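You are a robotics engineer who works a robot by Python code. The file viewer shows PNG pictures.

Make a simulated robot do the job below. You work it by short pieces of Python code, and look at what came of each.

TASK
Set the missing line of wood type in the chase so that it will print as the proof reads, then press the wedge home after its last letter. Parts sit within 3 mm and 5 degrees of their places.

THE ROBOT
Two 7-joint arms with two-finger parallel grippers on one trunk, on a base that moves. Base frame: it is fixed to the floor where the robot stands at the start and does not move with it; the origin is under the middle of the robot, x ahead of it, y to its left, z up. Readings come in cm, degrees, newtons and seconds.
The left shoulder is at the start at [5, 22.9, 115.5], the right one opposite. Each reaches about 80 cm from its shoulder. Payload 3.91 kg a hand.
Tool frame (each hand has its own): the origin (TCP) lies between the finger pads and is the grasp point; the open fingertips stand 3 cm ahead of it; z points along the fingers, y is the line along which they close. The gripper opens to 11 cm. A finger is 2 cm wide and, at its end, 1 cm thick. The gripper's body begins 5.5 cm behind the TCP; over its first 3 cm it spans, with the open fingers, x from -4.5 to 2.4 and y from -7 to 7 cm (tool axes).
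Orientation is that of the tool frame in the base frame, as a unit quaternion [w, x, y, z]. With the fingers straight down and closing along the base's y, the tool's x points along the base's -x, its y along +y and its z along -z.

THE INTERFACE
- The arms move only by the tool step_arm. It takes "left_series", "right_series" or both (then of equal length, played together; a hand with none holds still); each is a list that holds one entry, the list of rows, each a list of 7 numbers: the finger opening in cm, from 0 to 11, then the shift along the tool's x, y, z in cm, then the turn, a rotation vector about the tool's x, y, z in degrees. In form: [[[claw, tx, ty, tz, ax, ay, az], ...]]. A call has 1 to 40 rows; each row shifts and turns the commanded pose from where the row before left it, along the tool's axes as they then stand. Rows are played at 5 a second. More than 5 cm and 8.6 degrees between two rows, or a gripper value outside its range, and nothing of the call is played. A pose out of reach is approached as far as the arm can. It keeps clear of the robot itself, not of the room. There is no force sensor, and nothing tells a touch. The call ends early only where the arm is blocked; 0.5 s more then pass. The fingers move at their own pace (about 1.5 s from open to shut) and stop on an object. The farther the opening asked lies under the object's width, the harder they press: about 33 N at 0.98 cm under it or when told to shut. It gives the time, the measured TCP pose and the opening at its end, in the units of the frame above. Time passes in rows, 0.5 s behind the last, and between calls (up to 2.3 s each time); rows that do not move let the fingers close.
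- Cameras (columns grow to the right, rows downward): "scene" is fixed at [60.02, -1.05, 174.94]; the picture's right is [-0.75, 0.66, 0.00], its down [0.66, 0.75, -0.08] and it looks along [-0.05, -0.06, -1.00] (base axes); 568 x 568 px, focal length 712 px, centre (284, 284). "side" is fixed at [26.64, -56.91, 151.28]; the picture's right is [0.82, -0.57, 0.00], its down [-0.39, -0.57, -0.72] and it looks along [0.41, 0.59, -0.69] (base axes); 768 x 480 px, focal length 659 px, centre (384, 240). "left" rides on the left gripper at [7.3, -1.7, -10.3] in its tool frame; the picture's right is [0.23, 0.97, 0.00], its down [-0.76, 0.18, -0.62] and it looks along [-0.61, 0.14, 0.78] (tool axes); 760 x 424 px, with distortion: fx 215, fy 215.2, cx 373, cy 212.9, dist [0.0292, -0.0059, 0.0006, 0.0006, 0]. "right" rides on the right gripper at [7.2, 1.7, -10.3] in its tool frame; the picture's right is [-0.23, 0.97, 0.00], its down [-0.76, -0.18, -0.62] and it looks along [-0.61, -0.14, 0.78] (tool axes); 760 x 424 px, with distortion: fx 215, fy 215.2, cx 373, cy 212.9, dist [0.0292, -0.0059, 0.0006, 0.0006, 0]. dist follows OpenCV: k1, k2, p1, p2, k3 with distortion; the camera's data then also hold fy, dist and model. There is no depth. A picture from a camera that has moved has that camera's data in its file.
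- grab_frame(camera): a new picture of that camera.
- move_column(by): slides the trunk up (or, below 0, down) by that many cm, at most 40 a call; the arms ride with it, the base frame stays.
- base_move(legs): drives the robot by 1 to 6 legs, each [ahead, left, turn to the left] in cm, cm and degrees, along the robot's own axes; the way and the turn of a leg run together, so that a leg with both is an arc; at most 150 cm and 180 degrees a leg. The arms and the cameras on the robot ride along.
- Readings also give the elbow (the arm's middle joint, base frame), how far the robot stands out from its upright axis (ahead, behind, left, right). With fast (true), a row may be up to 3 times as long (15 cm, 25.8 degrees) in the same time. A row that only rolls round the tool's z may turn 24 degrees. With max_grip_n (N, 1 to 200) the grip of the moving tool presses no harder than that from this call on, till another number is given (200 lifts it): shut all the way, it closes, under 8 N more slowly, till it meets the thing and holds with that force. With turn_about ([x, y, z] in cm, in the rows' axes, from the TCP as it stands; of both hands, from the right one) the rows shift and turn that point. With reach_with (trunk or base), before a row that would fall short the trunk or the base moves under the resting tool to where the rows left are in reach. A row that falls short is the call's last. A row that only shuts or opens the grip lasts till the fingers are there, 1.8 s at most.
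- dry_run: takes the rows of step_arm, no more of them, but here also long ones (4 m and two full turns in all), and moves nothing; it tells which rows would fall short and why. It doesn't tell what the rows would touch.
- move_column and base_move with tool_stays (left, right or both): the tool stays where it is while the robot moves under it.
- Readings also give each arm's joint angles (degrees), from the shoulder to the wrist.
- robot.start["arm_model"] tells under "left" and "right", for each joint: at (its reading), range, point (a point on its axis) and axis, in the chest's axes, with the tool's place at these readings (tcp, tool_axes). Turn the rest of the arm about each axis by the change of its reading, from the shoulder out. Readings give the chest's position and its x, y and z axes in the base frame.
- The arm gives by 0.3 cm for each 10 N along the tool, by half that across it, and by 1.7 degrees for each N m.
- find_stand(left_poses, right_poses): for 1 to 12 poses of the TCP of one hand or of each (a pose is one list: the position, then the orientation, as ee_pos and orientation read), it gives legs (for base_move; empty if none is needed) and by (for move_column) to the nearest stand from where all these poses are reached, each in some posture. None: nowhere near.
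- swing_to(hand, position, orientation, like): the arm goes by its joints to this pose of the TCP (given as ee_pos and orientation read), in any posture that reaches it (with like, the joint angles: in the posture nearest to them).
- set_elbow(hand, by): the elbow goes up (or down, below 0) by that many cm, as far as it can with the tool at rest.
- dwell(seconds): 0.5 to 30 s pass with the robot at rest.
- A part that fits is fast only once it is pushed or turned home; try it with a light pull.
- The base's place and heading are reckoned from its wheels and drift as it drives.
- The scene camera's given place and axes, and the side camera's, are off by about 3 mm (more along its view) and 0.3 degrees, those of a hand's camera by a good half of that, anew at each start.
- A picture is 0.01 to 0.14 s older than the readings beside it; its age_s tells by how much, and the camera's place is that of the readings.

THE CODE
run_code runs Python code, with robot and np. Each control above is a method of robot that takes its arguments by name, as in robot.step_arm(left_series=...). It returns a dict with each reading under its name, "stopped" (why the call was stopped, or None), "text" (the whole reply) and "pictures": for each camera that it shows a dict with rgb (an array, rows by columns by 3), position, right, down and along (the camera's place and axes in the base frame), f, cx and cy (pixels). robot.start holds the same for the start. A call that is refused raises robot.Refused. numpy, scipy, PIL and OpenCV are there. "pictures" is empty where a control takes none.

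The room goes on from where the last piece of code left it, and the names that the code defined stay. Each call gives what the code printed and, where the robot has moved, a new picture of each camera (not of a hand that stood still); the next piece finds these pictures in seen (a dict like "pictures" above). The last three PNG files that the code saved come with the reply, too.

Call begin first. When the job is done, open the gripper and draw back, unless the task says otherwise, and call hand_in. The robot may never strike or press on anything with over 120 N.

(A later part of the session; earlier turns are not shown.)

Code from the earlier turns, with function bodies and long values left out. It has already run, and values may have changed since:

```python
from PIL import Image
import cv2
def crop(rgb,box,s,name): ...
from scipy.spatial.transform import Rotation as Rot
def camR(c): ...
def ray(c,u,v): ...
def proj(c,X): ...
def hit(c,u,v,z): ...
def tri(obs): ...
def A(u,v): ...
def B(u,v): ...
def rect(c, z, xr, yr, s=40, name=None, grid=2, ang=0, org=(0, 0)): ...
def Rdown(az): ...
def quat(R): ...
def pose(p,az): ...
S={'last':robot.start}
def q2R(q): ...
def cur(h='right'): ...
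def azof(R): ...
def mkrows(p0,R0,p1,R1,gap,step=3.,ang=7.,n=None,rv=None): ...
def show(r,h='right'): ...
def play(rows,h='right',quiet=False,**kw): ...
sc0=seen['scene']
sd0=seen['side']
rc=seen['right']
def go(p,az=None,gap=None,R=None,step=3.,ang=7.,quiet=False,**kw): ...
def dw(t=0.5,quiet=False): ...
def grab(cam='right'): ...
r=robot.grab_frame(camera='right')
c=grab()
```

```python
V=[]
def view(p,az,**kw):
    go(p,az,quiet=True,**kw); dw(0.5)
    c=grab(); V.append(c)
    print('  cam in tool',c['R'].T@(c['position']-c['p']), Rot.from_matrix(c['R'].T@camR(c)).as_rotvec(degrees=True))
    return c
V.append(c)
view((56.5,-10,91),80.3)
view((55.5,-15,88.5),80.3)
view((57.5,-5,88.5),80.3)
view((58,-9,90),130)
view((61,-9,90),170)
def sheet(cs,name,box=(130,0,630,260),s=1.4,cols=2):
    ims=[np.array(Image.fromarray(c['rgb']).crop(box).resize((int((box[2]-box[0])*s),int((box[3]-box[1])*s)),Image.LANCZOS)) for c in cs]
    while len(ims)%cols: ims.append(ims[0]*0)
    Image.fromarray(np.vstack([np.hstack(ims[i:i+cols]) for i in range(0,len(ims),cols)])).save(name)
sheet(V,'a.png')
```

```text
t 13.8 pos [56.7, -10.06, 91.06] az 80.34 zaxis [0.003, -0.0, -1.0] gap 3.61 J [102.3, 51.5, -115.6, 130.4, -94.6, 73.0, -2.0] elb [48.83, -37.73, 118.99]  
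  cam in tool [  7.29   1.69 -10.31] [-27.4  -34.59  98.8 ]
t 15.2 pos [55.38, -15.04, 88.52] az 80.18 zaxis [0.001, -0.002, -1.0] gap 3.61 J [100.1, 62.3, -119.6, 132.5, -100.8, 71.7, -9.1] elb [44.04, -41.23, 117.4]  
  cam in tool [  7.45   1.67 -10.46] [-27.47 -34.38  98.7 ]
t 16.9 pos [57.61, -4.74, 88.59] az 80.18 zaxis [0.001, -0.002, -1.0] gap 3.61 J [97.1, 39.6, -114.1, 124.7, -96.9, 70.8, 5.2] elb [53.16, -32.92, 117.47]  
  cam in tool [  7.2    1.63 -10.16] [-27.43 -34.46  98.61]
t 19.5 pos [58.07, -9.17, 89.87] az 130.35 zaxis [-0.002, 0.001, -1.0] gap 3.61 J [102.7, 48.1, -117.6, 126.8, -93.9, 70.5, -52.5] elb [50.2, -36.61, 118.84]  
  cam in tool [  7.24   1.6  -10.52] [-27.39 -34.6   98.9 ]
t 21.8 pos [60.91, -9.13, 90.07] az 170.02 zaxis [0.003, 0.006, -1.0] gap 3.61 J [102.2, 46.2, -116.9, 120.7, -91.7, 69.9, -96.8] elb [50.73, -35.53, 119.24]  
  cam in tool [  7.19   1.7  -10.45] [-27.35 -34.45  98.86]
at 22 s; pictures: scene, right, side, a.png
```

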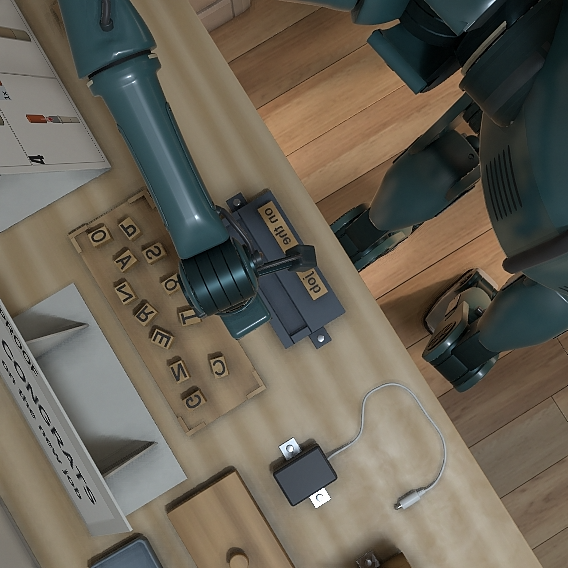

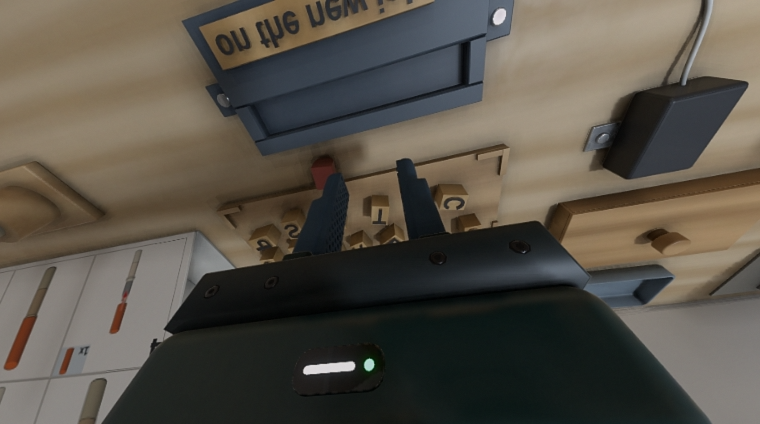

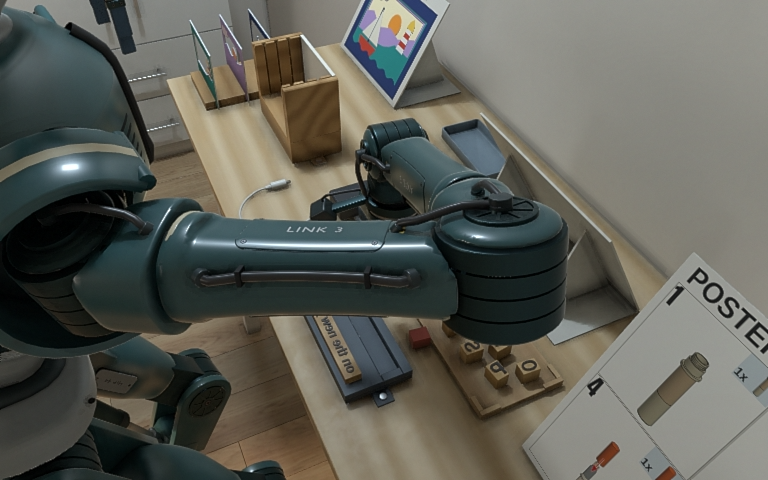

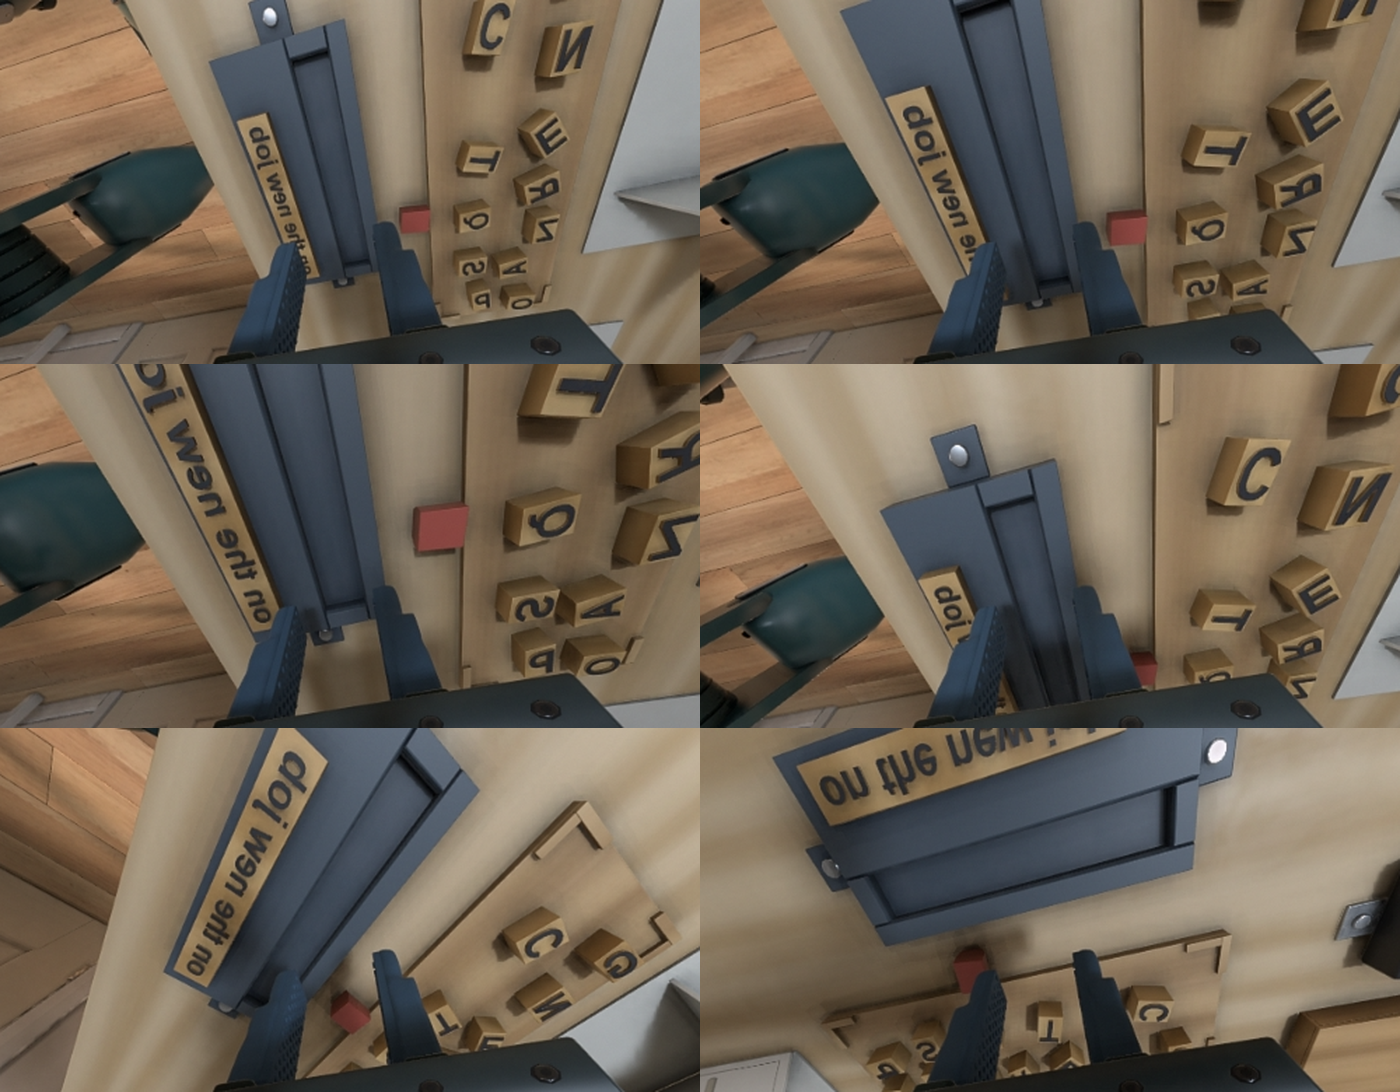

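```python
ims=[rect(c,81.9,(-8,8),(-12,12),36,None,2,-9.7,(56.7,-8.5)) for c in V]
Image.fromarray(np.vstack([np.hstack(ims[0:2]),np.hstack(ims[2:4])])).save('a.png')
Image.fromarray(np.vstack([np.hstack(ims[4:6]),np.hstack([rect(sc0,81.9,(-8,8),(-12,12),36,None,2,-9.7,(56.3,-9.05)),rect(sd0,81.9,(-8,8),(-12,12),36,None,2,-9.7,(56.3,-9.05))])])).save('b.png')
def zoom(c,X,half=30,s=7):
    u,v=proj(c,X); u=int(round(u));v=int(round(v))
    return np.array(Image.fromarray(c['rgb']).crop((u-half,v-half,u+half,v+half)).resize((2*half*s,2*half*s),Image.BICUBIC))
W=(61.7,-14.3,81.3)
Image.fromarray(np.vstack([np.hstack([zoom(c,W) for c in V[1:4]]),np.hstack([zoom(c,W) for c in V[4:6]]+[zoom(sd0,(61.3,-14.8,81.3))])])).save('c.png')
```

```text
at 22 s; pictures: a.png, b.png, c.png
```

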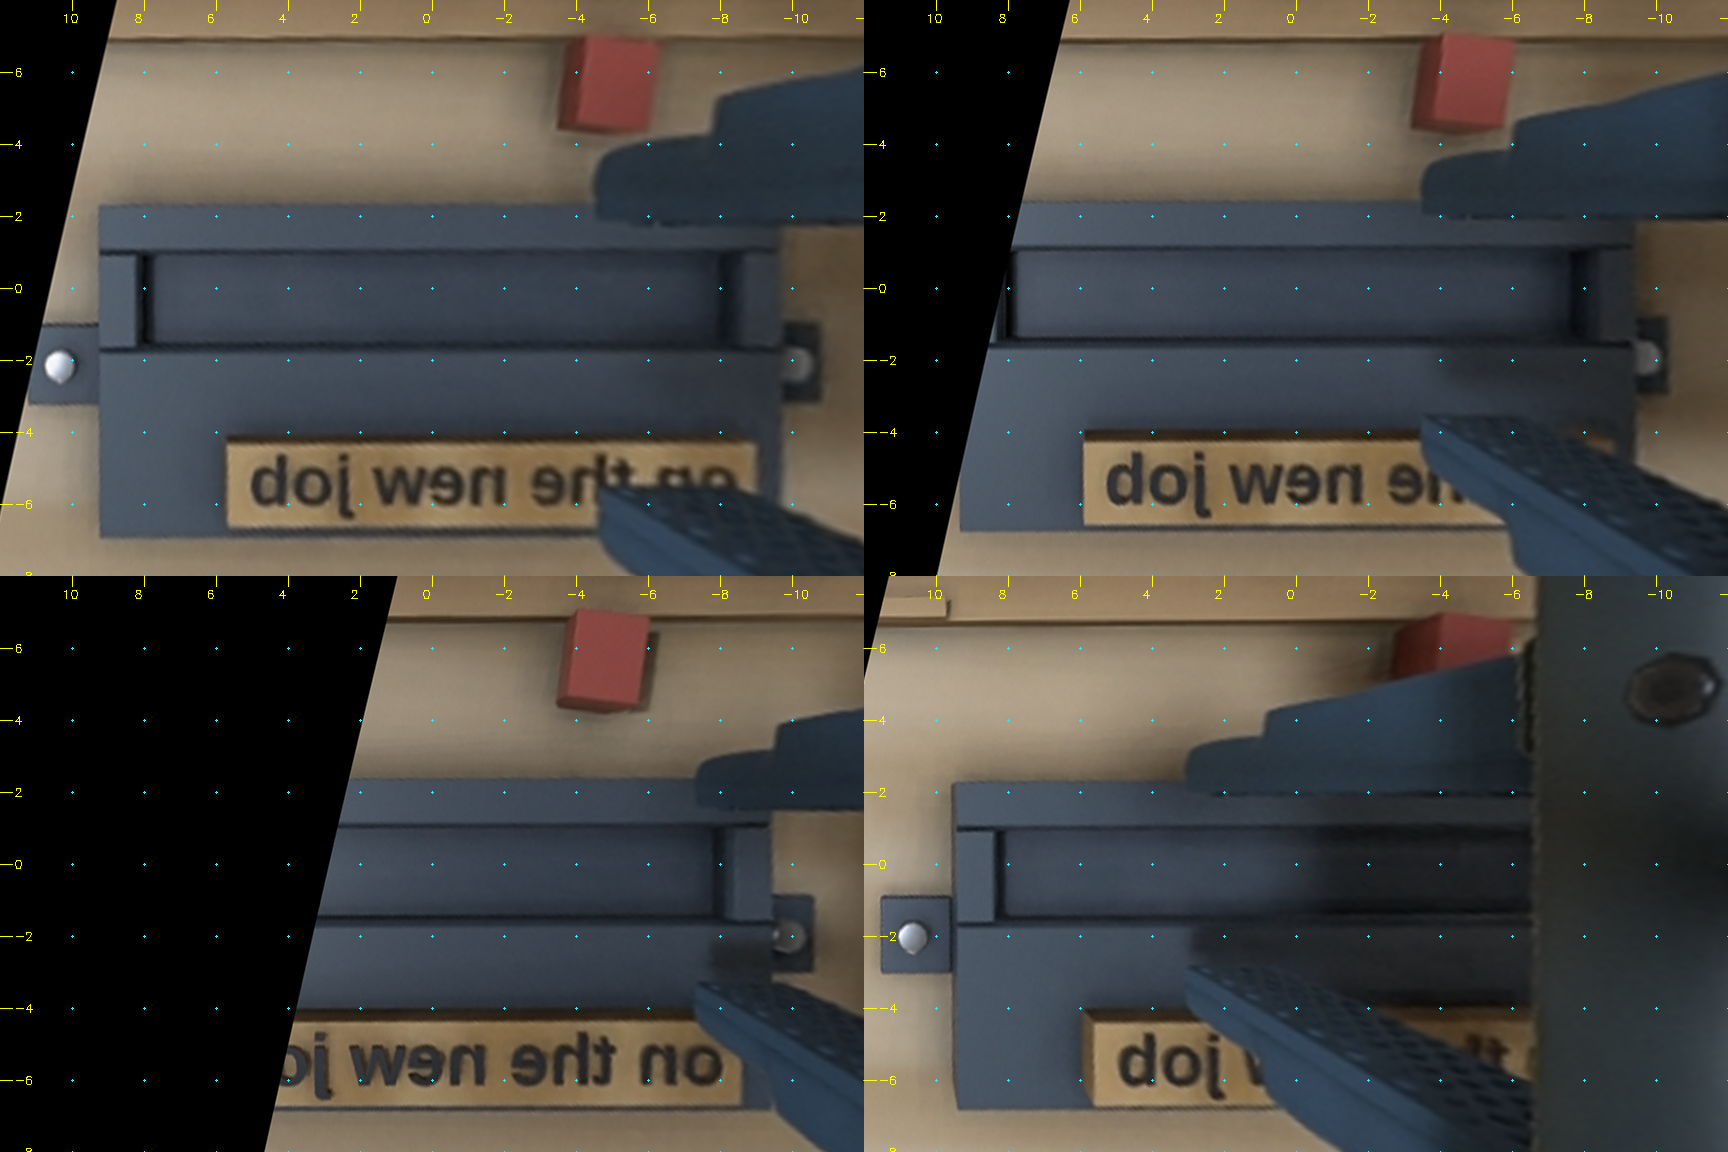

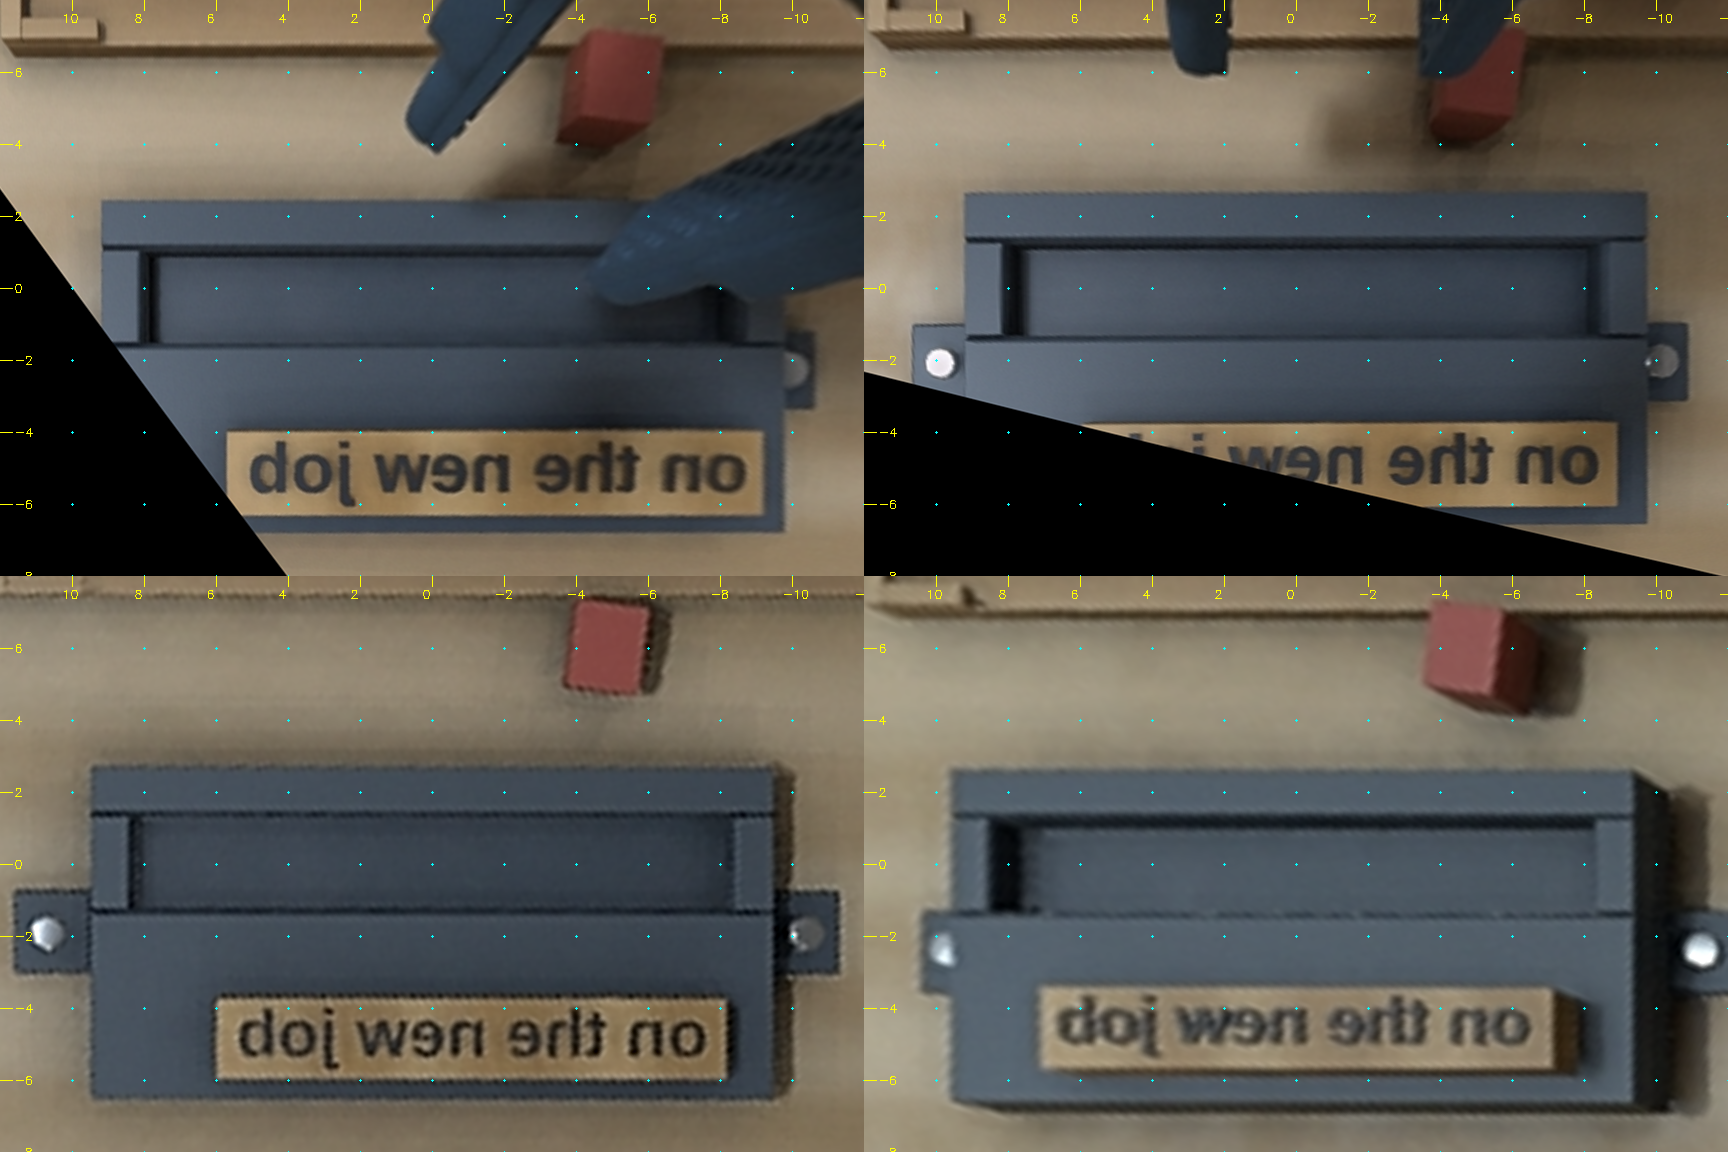

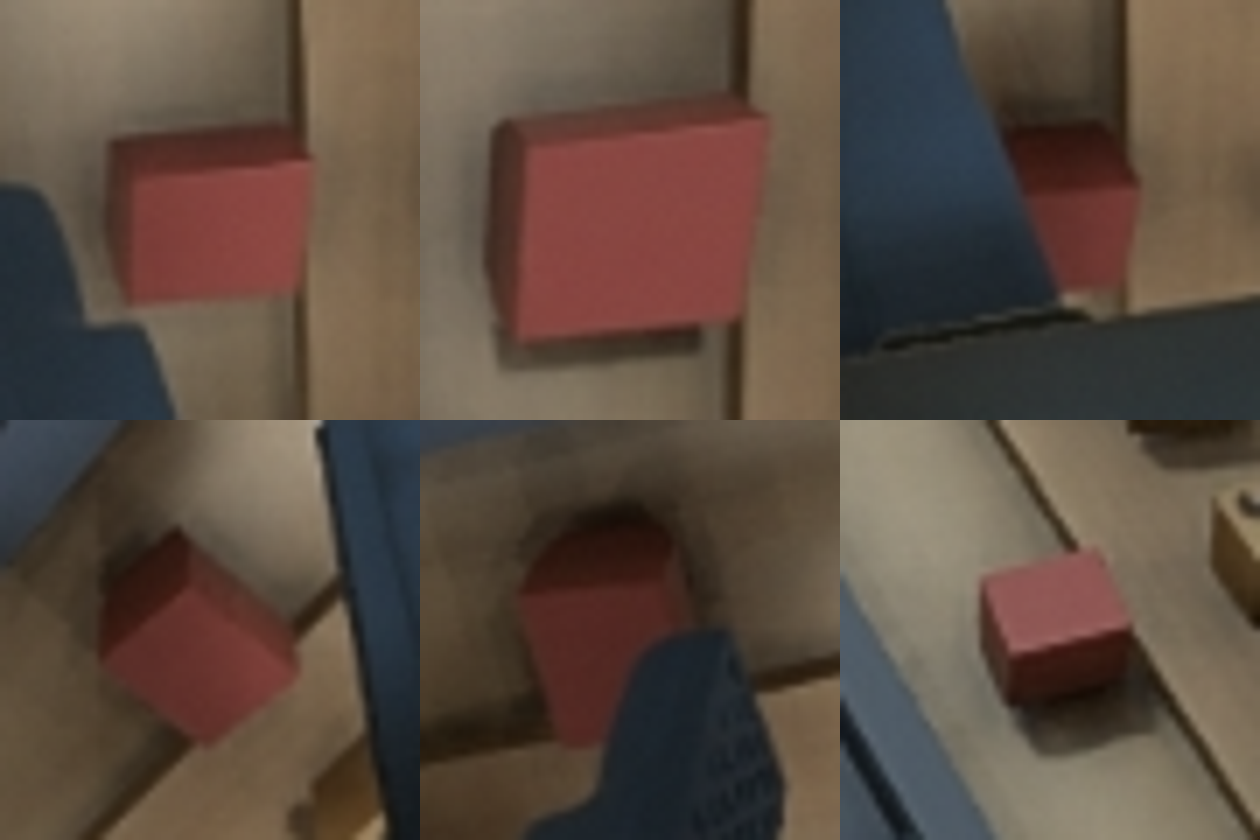

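```python
view((60,-15,90),170)
view((68,-16,90),125)
view((68,-25,89),80.3)
view((69,-19,88.5),80.3)
view((70,-9,88.5),80.3)
view((62,-9,91),30)
view((55,-9,90),-10)
sheet(V[6:12],'a.png')
```

```text
t 23.1 pos [59.88, -14.96, 89.78] az 170.02 zaxis [-0.0, -0.004, -1.0] gap 3.61 J [103.5, 57.7, -119.1, 123.9, -94.1, 71.7, -104.5] elb [46.1, -39.81, 118.75]  
  cam in tool [  7.25   1.75 -10.39] [-27.46 -34.71  98.74]
t 25.5 pos [68.04, -15.99, 90.15] az 124.97 zaxis [-0.004, 0.0, -1.0] gap 3.61 J [101.8, 50.6, -116.3, 104.8, -86.7, 71.7, -72.7] elb [49.02, -37.38, 118.66]  
  cam in tool [  7.21   1.74 -10.33] [-27.42 -34.55  98.8 ]
t 27.7 pos [67.89, -25.02, 89.03] az 80.18 zaxis [0.0, 0.003, -1.0] gap 3.61 J [103.1, 61.8, -119.5, 101.6, -87.3, 71.2, -42.2] elb [44.25, -41.04, 117.43]  
  cam in tool [  7.3    1.82 -10.32] [-27.43 -34.45  98.64]
t 29.4 pos [69.24, -18.98, 88.51] az 80.18 zaxis [0.0, 0.003, -1.0] gap 3.61 J [100.0, 52.8, -117.9, 101.0, -87.6, 69.2, -33.6] elb [48.03, -38.14, 118.24]  
  cam in tool [  7.19   1.67 -10.37] [-27.48 -34.45  98.56]
t 31.2 pos [69.87, -8.94, 88.5] az 80.43 zaxis [0.007, -0.005, -1.0] gap 3.61 J [98.8, 37.7, -116.2, 99.3, -86.7, 68.5, -20.6] elb [53.67, -32.04, 118.21]  
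  cam in tool [  7.3    1.72 -10.42] [-27.3  -34.49  98.82]
t 33.6 pos [62.04, -9.01, 91.01] az 30.02 zaxis [-0.001, 0.002, -1.0] gap 3.61 J [102.7, 45.1, -116.5, 118.2, -90.1, 70.5, 41.3] elb [51.15, -35.08, 120.3]  
  cam in tool [  7.37   1.66 -10.29] [-27.72 -34.56  98.63]
t 35.7 pos [54.98, -9.09, 90.04] az -9.87 zaxis [-0.004, 0.0, -1.0] gap 3.61 J [102.7, 49.0, -119.0, 132.8, -97.0, 70.3, 93.0] elb [49.85, -36.79, 119.39]  
  cam in tool [  7.24   1.61 -10.43] [-27.39 -34.34  98.75]
at 36 s; pictures: scene, right, side, a.png
```

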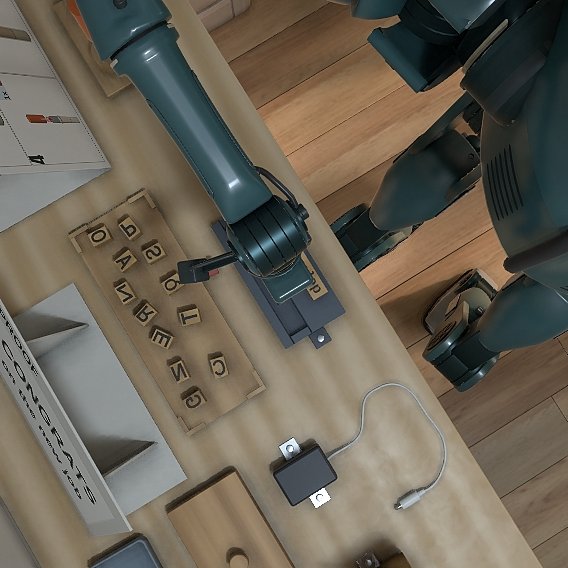

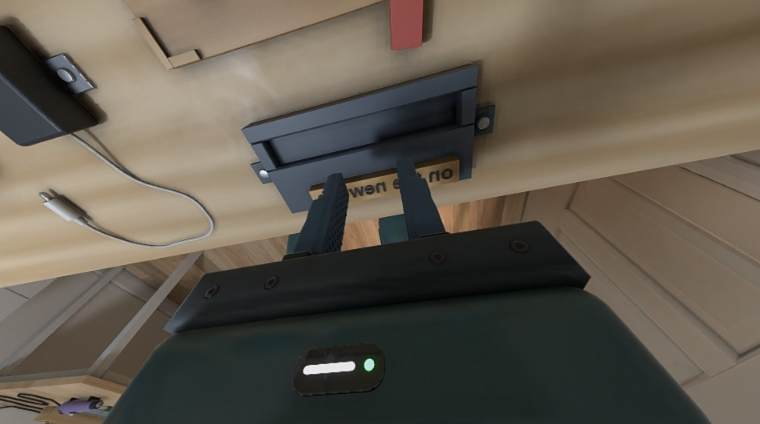

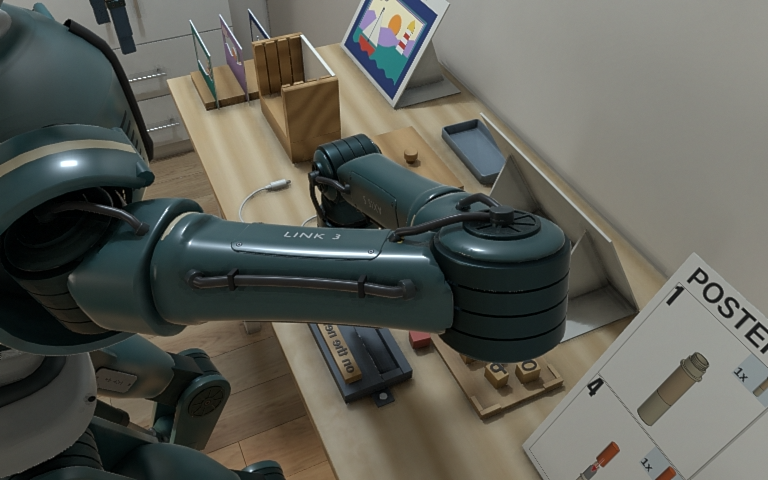

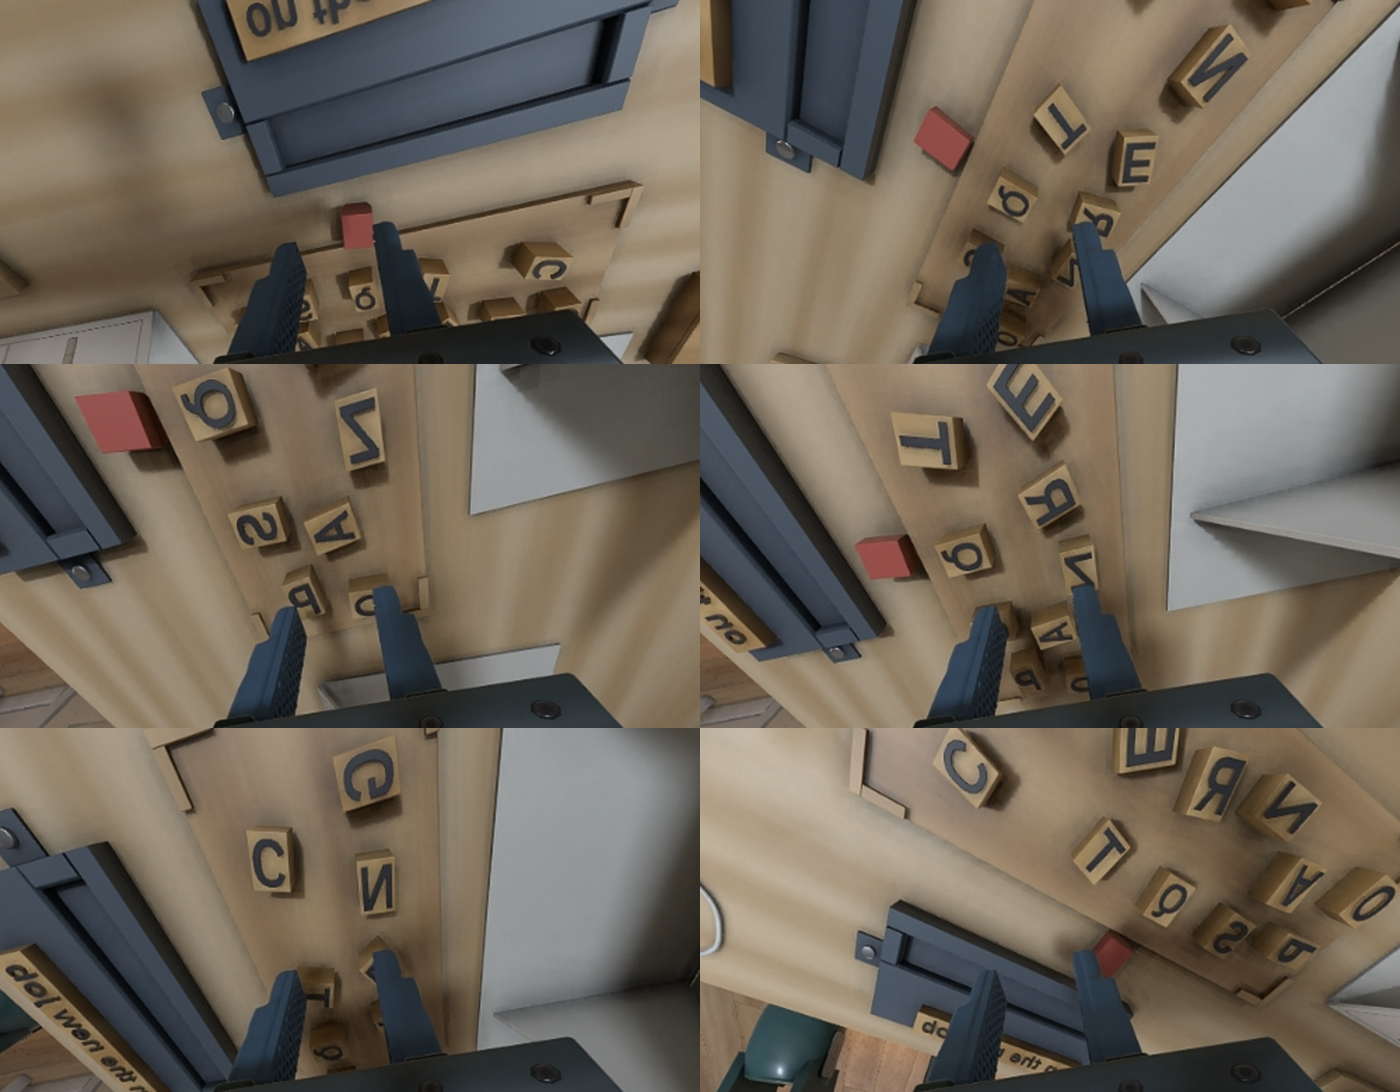

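```python
from scipy.optimize import least_squares
from scipy.ndimage import map_coordinates, gaussian_filter
# nominal mount
T0=np.mean([c['R'].T@(c['position']-c['p']) for c in V],0)
R0m=Rot.from_matrix([c['R'].T@camR(c) for c in V]).mean().as_matrix()
print(T0)
# gripper mask
def gmask(extra=None):
    m=np.zeros((424,760),np.uint8)
    cv2.fillPoly(m,[np.array([(95,424),(160,325),(200,268),(280,250),(305,200),(326,168),(348,168),(353,200),(346,245),(402,236),(392,155),(416,154),(432,180),(450,228),(540,216),(596,275),(720,424)])],1)
    return m
GM=gmask()
def prep(c):
    if 'g' not in c: c['g']=[gaussian_filter(np.log(c['rgb'][...,k].astype(float)+12),0.6) for k in range(3)]
    return c['g']
def samp(c,uv): 
    g=prep(c); return np.stack([map_coordinates(g[k],[uv[...,1],uv[...,0]],order=1,mode='nearest') for k in range(3)],-1)
def withpose(c,pos,R):
    d=dict(c); d['position']=pos; d['right'],d['down'],d['along']=R[:,0],R[:,1],R[:,2]; return d
def fproj(c,pos,R,X):
    q=(X-pos)@R; x=q[...,0]/q[...,2]; y=q[...,1]/q[...,2]
    if 'dist' in c:
        k1,k2,p1,p2,k3=c['dist']; r2=x*x+y*y; f=1+k1*r2+k2*r2**2
        x,y=x*f+2*p1*x*y+p2*(r2+2*x*x), y*f+p1*(r2+2*y*y)+2*p2*x*y
    return np.stack([x*c['f']+c['cx'],y*c.get('fy',c['f'])+c['cy']],-1)
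def toW(pose,L):
    x,y,a=pose; ca,sa=np.cos(np.radians(a)),np.sin(np.radians(a)); L=np.asarray(L,float)
    return np.stack([x+ca*L[...,0]-sa*L[...,1],y+sa*L[...,0]+ca*L[...,1],L[...,2]],-1)
LET={'G':(73.6,-2.95,-5),'N':(72.65,-7.1,77),'E':(71.6,-11.65,115),'R':(71.2,-15.5,4),'Z':(71.35,-19.3,84),'A':(68.65,-22.45,177),'O':(69.1,-27.2,-12),
'C':(68.5,-4.1,-115),'T':(67.1,-11.4,-25),'Q':(66.0,-16.15,-4),'S':(65.25,-20.85,-7),'P':(65.5,-25.4,90)}
# letter patches from views
off=np.array([0.35,0.55])
rowsI=[]
for k,(x,y,a) in LET.items():
    cs=sorted(V,key=lambda c:np.linalg.norm(c['position']-np.array([x,y,83]))+(1000 if (lambda u:(u[1]<20 or u[0]<20 or u[0]>740 or GM[int(min(423,u[1]+15)),int(u[0])] or GM[int(min(423,u[1])),int(u[0])]))(np.clip(proj(c,(x+off[0],y+off[1],83.2)),0,[759,423])) else 0))
    rowsI.append(np.vstack([rect(c,83.2,(-2,2),(-1.7,1.7),38,None,0,a,(x+off[0],y+off[1])) for c in cs[:3]]+[rect(sc0,83.25,(-2,2),(-1.7,1.7),38,None,0,a,(x,y))]))
Image.fromarray(np.hstack(rowsI)).save('a.png')
```

```text
[  7.26   1.69 -10.39]
at 36 s; pictures: a.png
```

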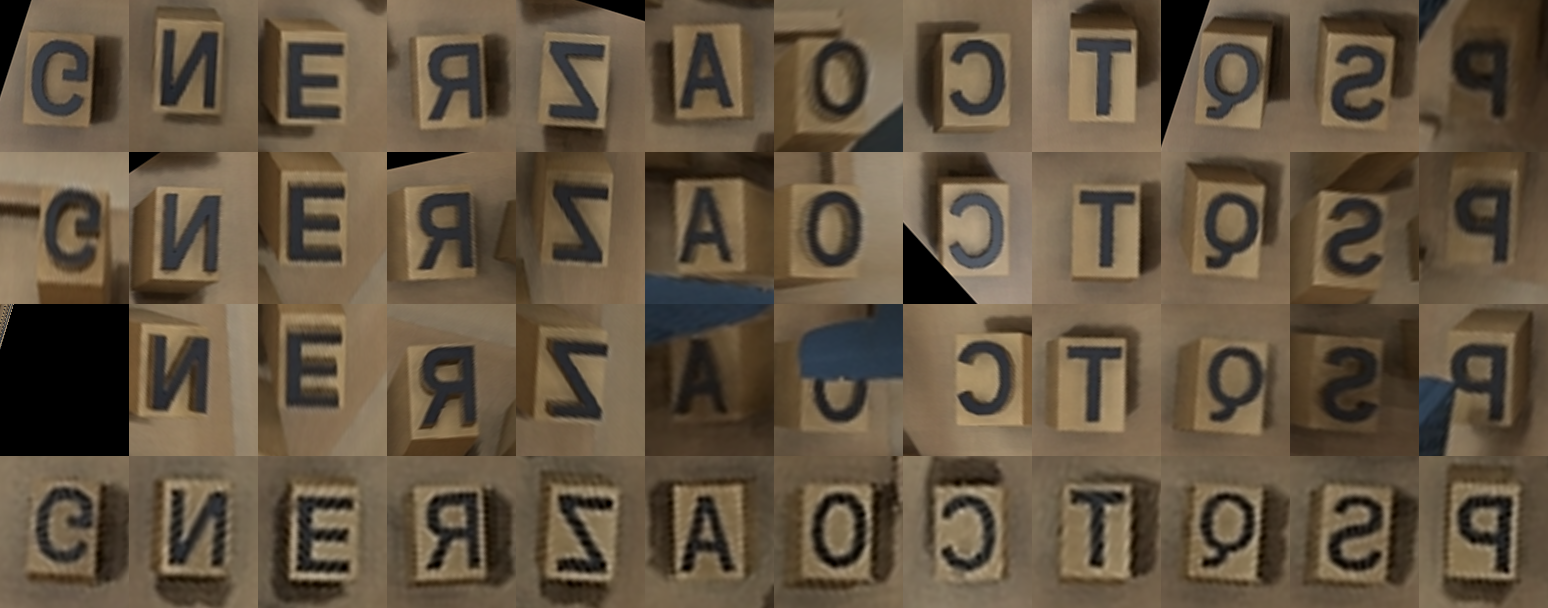

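```python
LET['G']=(73.6,-2.95,175)
# chase params
CP=dict(x=56.55,y=-8.6,a=-9.7,h=81.9,u1=2.6,u0=-6.5,L=9.45,su1=-3.7,su0=-6.0,sv1=5.9,sv0=-8.1,sh=83.15,w=1.35)
CK=list(CP)
def segs(d):
    h=d['h'];L=d['L'];sh=d['sh']
    # (A,B,outward normal, height of the wall below, kind)
    return [((d['u1'],-L,h),(d['u1'],L,h),(1,0),'out'),((d['u0'],-L,h),(d['u0'],L,h),(-1,0),'out'),
            ((d['u0'],L,h),(-3.3,L,h),(0,1),'out'),((d['u0'],-L,h),(-3.3,-L,h),(0,-1),'out'),
            ((-0.5,L,h),(d['u1'],L,h),(0,1),'out'),((-0.5,-L,h),(d['u1'],-L,h),(0,-1),'out'),
            ((d['su1'],d['sv0'],sh),(d['su1'],d['sv1'],sh),(1,0),'slug'),((d['su0'],d['sv0'],sh),(d['su0'],d['sv1'],sh),(-1,0),'slug'),
            ((d['su0'],d['sv1'],sh),(d['su1'],d['sv1'],sh),(0,1),'slug'),((d['su0'],d['sv0'],sh),(d['su1'],d['sv0'],sh),(0,-1),'slug')]
def edge_obs(c,pos,R,d,rad=4,mask=None):
    out=[]
    cp=(d['x'],d['y'],d['a'])
    for si,(A_,B_,nrm,kind) in enumerate(segs(d)):
        A_=np.array(A_);B_=np.array(B_);n=max(3,int(np.linalg.norm(B_-A_)/0.5))
        ts=np.linspace(0.12,0.88,n) if n<8 else np.linspace(0.03,0.97,n)
        X=toW(cp,A_+ts[:,None]*(B_-A_)); X2=toW(cp,A_+(ts[:,None]+0.01)*(B_-A_))
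        nw=toW((0,0,d['a']),np.array([nrm[0],nrm[1],0.]))
        if ((pos-X[0])@nw)>0: continue   # only silhouette edges (wall below hidden)
        if (((X-pos)@R)[:,2]<1).any(): continue
        uv=fproj(c,pos,R,X);t=fproj(c,pos,R,X2)-uv;t/=np.linalg.norm(t,axis=1)[:,None];nn=np.stack([-t[:,1],t[:,0]],1)
        o=fproj(c,pos,R,X+0.1*nw)-uv; nn*=np.sign((o*nn).sum(1))[:,None]
        H,W_=c['rgb'].shape[:2]
        ss=np.arange(-rad,rad+.01,0.25)
        for i in range(n):
            u,v=uv[i]
            if not(5<u<W_-5 and 5<v<H-5): continue
            if mask is not None and mask[int(v),int(u)]: continue
            pts=uv[i]+ss[:,None,None]*nn[i]+np.array([-1,0,1])[None,:,None]*t[i]
            if 'lin' not in c: c['lin']=gaussian_filter(c['rgb'][...,0].astype(float),0.5)
            pr=map_coordinates(c['lin'],[pts[...,1],pts[...,0]],order=1,mode='nearest').mean(1)
            g=np.gradient(gaussian_filter(pr,1.5))*4*(1 if kind=='out' else -1)
            j=np.argmax(g)
            if g[j]<12 or j<3 or j>len(ss)-4: continue
            w=np.clip(g[j-3:j+4]-0.5*g[j],0,None); s=(ss[j-3:j+4]*w).sum()/w.sum()
            out.append((si,ts[i],*(uv[i]+s*nn[i]),*nn[i]))
    return np.array(out).reshape(-1,6)
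def glyph_obs(c,pos,R,xy,a,z,mask):
    cc=withpose(c,pos,R)
    cor=toW((xy[0],xy[1],a),np.array([[1.4,1.1,z],[1.4,-1.1,z],[-1.4,1.1,z],[-1.4,-1.1,z],[0,0,z]]))
    if (((cor-pos)@R)[:,2]<1).any(): return None
    uv=fproj(c,pos,R,cor);H,W_=c['rgb'].shape[:2]
    if (uv<2).any() or (uv[:,0]>W_-3).any() or (uv[:,1]>H-3).any(): return None
    if mask is not None and mask[uv[:,1].astype(int),uv[:,0].astype(int)].any(): return None
    dd=np.array([xy[0],xy[1],z])-pos
    if np.hypot(dd[0],dd[1])>-dd[2]*0.8: return None
    s=30;im=rect(cc,z,(-1.5,1.5),(-1.2,1.2),s,None,0,a,xy).astype(float)
    q=(im[...,0]-im[...,2])/(im[...,0]+im[...,2]+1)
    m=(q<0.14).astype(np.uint8)
    n,lab,st,ce=cv2.connectedComponentsWithStats(m)
    if n<2: return None
    j=1+np.argmax(st[1:,4]); 
    if not(0.6<st[j,4]/s/s<2.6): return None
    if st[j,0]==0 or st[j,1]==0 or st[j,0]+st[j,2]==m.shape[1] or st[j,1]+st[j,3]==m.shape[0]: return None
    L=np.array([1.5-(ce[j,1]+.5)/s,1.2-(ce[j,0]+.5)/s,z])
    return fproj(c,pos,R,toW((xy[0],xy[1],a),L))
LK=list(LET)
nV=len(V)
# priors: mean of the two pose readings
def toolpose(c):
    R2=camR(c)@R0m.T; R=Rot.from_matrix([c['R'],R2]).mean().as_matrix()
    return (c['p']+c['position']-R@T0)/2,R
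TP=[toolpose(c) for c in V]
def unpack(x):
    d=dict(zip(CK,x[:len(CK)]));i=len(CK)
    he=x[i:i+6];i+=6
    G=x[i:i+24].reshape(12,2);i+=24
    gz=x[i];i+=1
    dv=x[i:].reshape(-1,6)
    return d,he,G,gz,dv
def campose(tp,he,dv=np.zeros(6)):
    p,R=tp; R=Rot.from_rotvec(dv[3:],degrees=True).as_matrix()@R
    return p+dv[:3]+R@(T0+he[:3]),R@R0m@Rot.from_rotvec(he[3:],degrees=True).as_matrix()
x=np.concatenate([[CP[k] for k in CK],np.zeros(6),np.array([[LET[k][0]+.3,LET[k][1]+.5] for k in LK]).ravel(),[83.25],np.zeros(6*nV)])
def collect(x,rad):
    d,he,G,gz,dv=unpack(x);O=[]
    for i,c in enumerate(V):
        pos,R=campose(TP[i],he,dv[i])
        e=edge_obs(c,pos,R,d,rad,GM)
        g=[(j,glyph_obs(c,pos,R,G[j],LET[k][2],gz,GM)) for j,k in enumerate(LK)]
        g=[(j,u) for j,u in g if u is not None]
        O.append((e,np.array([j for j,u in g],int),np.array([u for j,u in g]).reshape(-1,2)))
    return O
def eres(c,pos,R,d,e):
    sg=segs(d);A_=np.array([s[0] for s in sg]);B_=np.array([s[1] for s in sg]);si=e[:,0].astype(int)
    X=toW((d['x'],d['y'],d['a']),A_[si]+e[:,1:2]*(B_-A_)[si])
    return ((fproj(c,pos,R,X)-e[:,2:4])*e[:,4:6]).sum(1)
def res(x,O,split=False):
    d,he,G,gz,dv=unpack(x);r=[];r2=[]
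    for i,c in enumerate(V):
        pos,R=campose(TP[i],he,dv[i]);e,gj,gu=O[i]
        r.append(eres(c,pos,R,d,e)/0.6)
        r2.append((fproj(c,pos,R,np.c_[G[gj],np.full(len(gj),gz)])-gu).ravel()/0.35)
    if split: return r,r2
    return np.concatenate(r+r2+[(dv/np.array([.06,.06,.06,.12,.12,.12])).ravel(),he/np.array([.25,.25,.25,.3,.3,.3]),[(d['w']-1.35),(d['u1']-2.6)*100]])
for rad in (5,3,2.5):
    O=collect(x,rad)
    sol=least_squares(res,x,args=(O,),loss='soft_l1',max_nfev=15);x=sol.x
    d,he,G,gz,dv=unpack(x)
    print({k:round(v,2) for k,v in d.items()},he,gz)
r,r2=res(x,O,True)
for i in range(nV): print(i,len(r[i]),'%.2f'%(0.6*np.std(r[i]) if len(r[i]) else 0),len(r2[i])//2,'%.2f'%(0.35*np.std(r2[i]) if len(r2[i]) else 0),dv[i])
print(dict(zip(LK,G.round(2).tolist())))
```

```text
{'x': np.float64(56.67), 'y': np.float64(-8.64), 'a': np.float64(-9.43), 'h': np.float64(81.85), 'u1': np.float64(2.6), 'u0': np.float64(-6.65), 'L': np.float64(9.48), 'su1': np.float64(-4.09), 'su0': np.float64(-5.86), 'sv1': np.float64(5.97), 'sv0': np.float64(-7.83), 'sh': np.float64(83.28), 'w': np.float64(1.35)} [-0.12  0.14 -0.    0.25  0.1  -0.08] 83.12142196142365
{'x': np.float64(56.67), 'y': np.float64(-8.64), 'a': np.float64(-9.42), 'h': np.float64(81.88), 'u1': np.float64(2.6), 'u0': np.float64(-6.64), 'L': np.float64(9.45), 'su1': np.float64(-4.09), 'su0': np.float64(-5.87), 'sv1': np.float64(5.95), 'sv0': np.float64(-7.83), 'sh': np.float64(83.27), 'w': np.float64(1.35)} [-0.16  0.13 -0.    0.32  0.14 -0.06] 83.10873064470469
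{'x': np.float64(56.67), 'y': np.float64(-8.64), 'a': np.float64(-9.41), 'h': np.float64(81.88), 'u1': np.float64(2.6), 'u0': np.float64(-6.64), 'L': np.float64(9.45), 'su1': np.float64(-8.64), 'su0': np.float64(-5.87), 'sv1': np.float64(5.95), 'sv0': np.float64(-7.84), 'sh': np.float64(83.28), 'w': np.float64(1.35)} [-0.15  0.12 -0.02  0.33  0.16 -0.05] 83.13235755181539
0 82 0.12 3 1.11 [ 0.06  0.04 -0.01 -0.02 -0.07  0.01]
1 68 0.24 2 0.09 [-0.07 -0.    0.03 -0.02  0.06 -0.04]
2 71 0.36 1 0.14 [ 0.02 -0.01  0.02  0.   -0.15  0.01]
3 32 0.47 1 0.07 [ 0.02  0.    0.06 -0.   -0.1   0.01]
4 92 0.22 0 0.00 [ 0.03 -0.01 -0.   -0.02  0.46  0.02]
5 60 0.24 0 0.00 [-0.09 -0.03 -0.05 -0.05  0.1   0.  ]
6 45 0.14 0 0.00 [ 0.01 -0.03 -0.05 -0.08 -0.01  0.03]
7 14 0.22 4 0.28 [-0.01  0.02  0.02  0.04  0.04 -0.12]
8 12 0.95 3 0.13 [ 0.04  0.01  0.01 -0.02  0.05 -0.33]
9 42 0.49 3 0.38 [-0.06  0.05 -0.12 -0.25 -0.18  0.2 ]
10 42 0.87 2 0.15 [ 0.05 -0.16 -0.04  1.08 -0.1   0.09]
11 25 0.27 5 0.29 [ 0.02 -0.01  0.06  0.01  0.18  0.03]
12 30 0.38 0 0.00 [-0.34  0.06  0.    0.02  0.06 -0.02]
{'G': [90.32, -4.84], 'N': [73.13, -6.51], 'E': [71.8, -11.31], 'R': [71.64, -15.1], 'Z': [71.72, -18.91], 'A': [69.04, -22.12], 'O': [43.94, -23.95], 'C': [68.7, -3.52], 'T': [67.7, -11.13], 'Q': [66.44, -15.79], 'S': [65.54, -20.48], 'P': [77.8, -21.6]}
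at 36 s; pictures: none, as the robot has not moved
```

```python
ims=[]
for i in (1,3,7,9,10,11):
    c=V[i];pos,R=campose(TP[i],he,dv[i]);cc=withpose(c,pos,R)
    im=rect(cc,83.2,(63,77),(-30,0),22,None,0).astype(float)
    q=(im[...,0]-im[...,2])/(im[...,0]+im[...,2]+1)
    ims.append(np.hstack([im.astype(np.uint8),np.repeat(np.clip((q+0.15)*400,0,255)[...,None],3,2).astype(np.uint8)]))
Image.fromarray(np.vstack(ims[2:])).save('a.png')
im=rect(cc,83.2,(63,77),(-30,0),22,None,0).astype(float)
print(np.histogram(q[im.sum(2)>10],bins=np.arange(-0.15,0.5,0.04)))
```

```text
(array([    0,   307,   922,   826,   880,  2659, 14556, 24145, 41178,
       33752, 14622,  8284,  5419,  2763,   979,   339]), array([-0.15, -0.11, -0.07, -0.03,  0.01,  0.05,  0.09,  0.13,  0.17,
        0.21,  0.25,  0.29,  0.33,  0.37,  0.41,  0.45,  0.49]))
at 36 s; pictures: a.png
```

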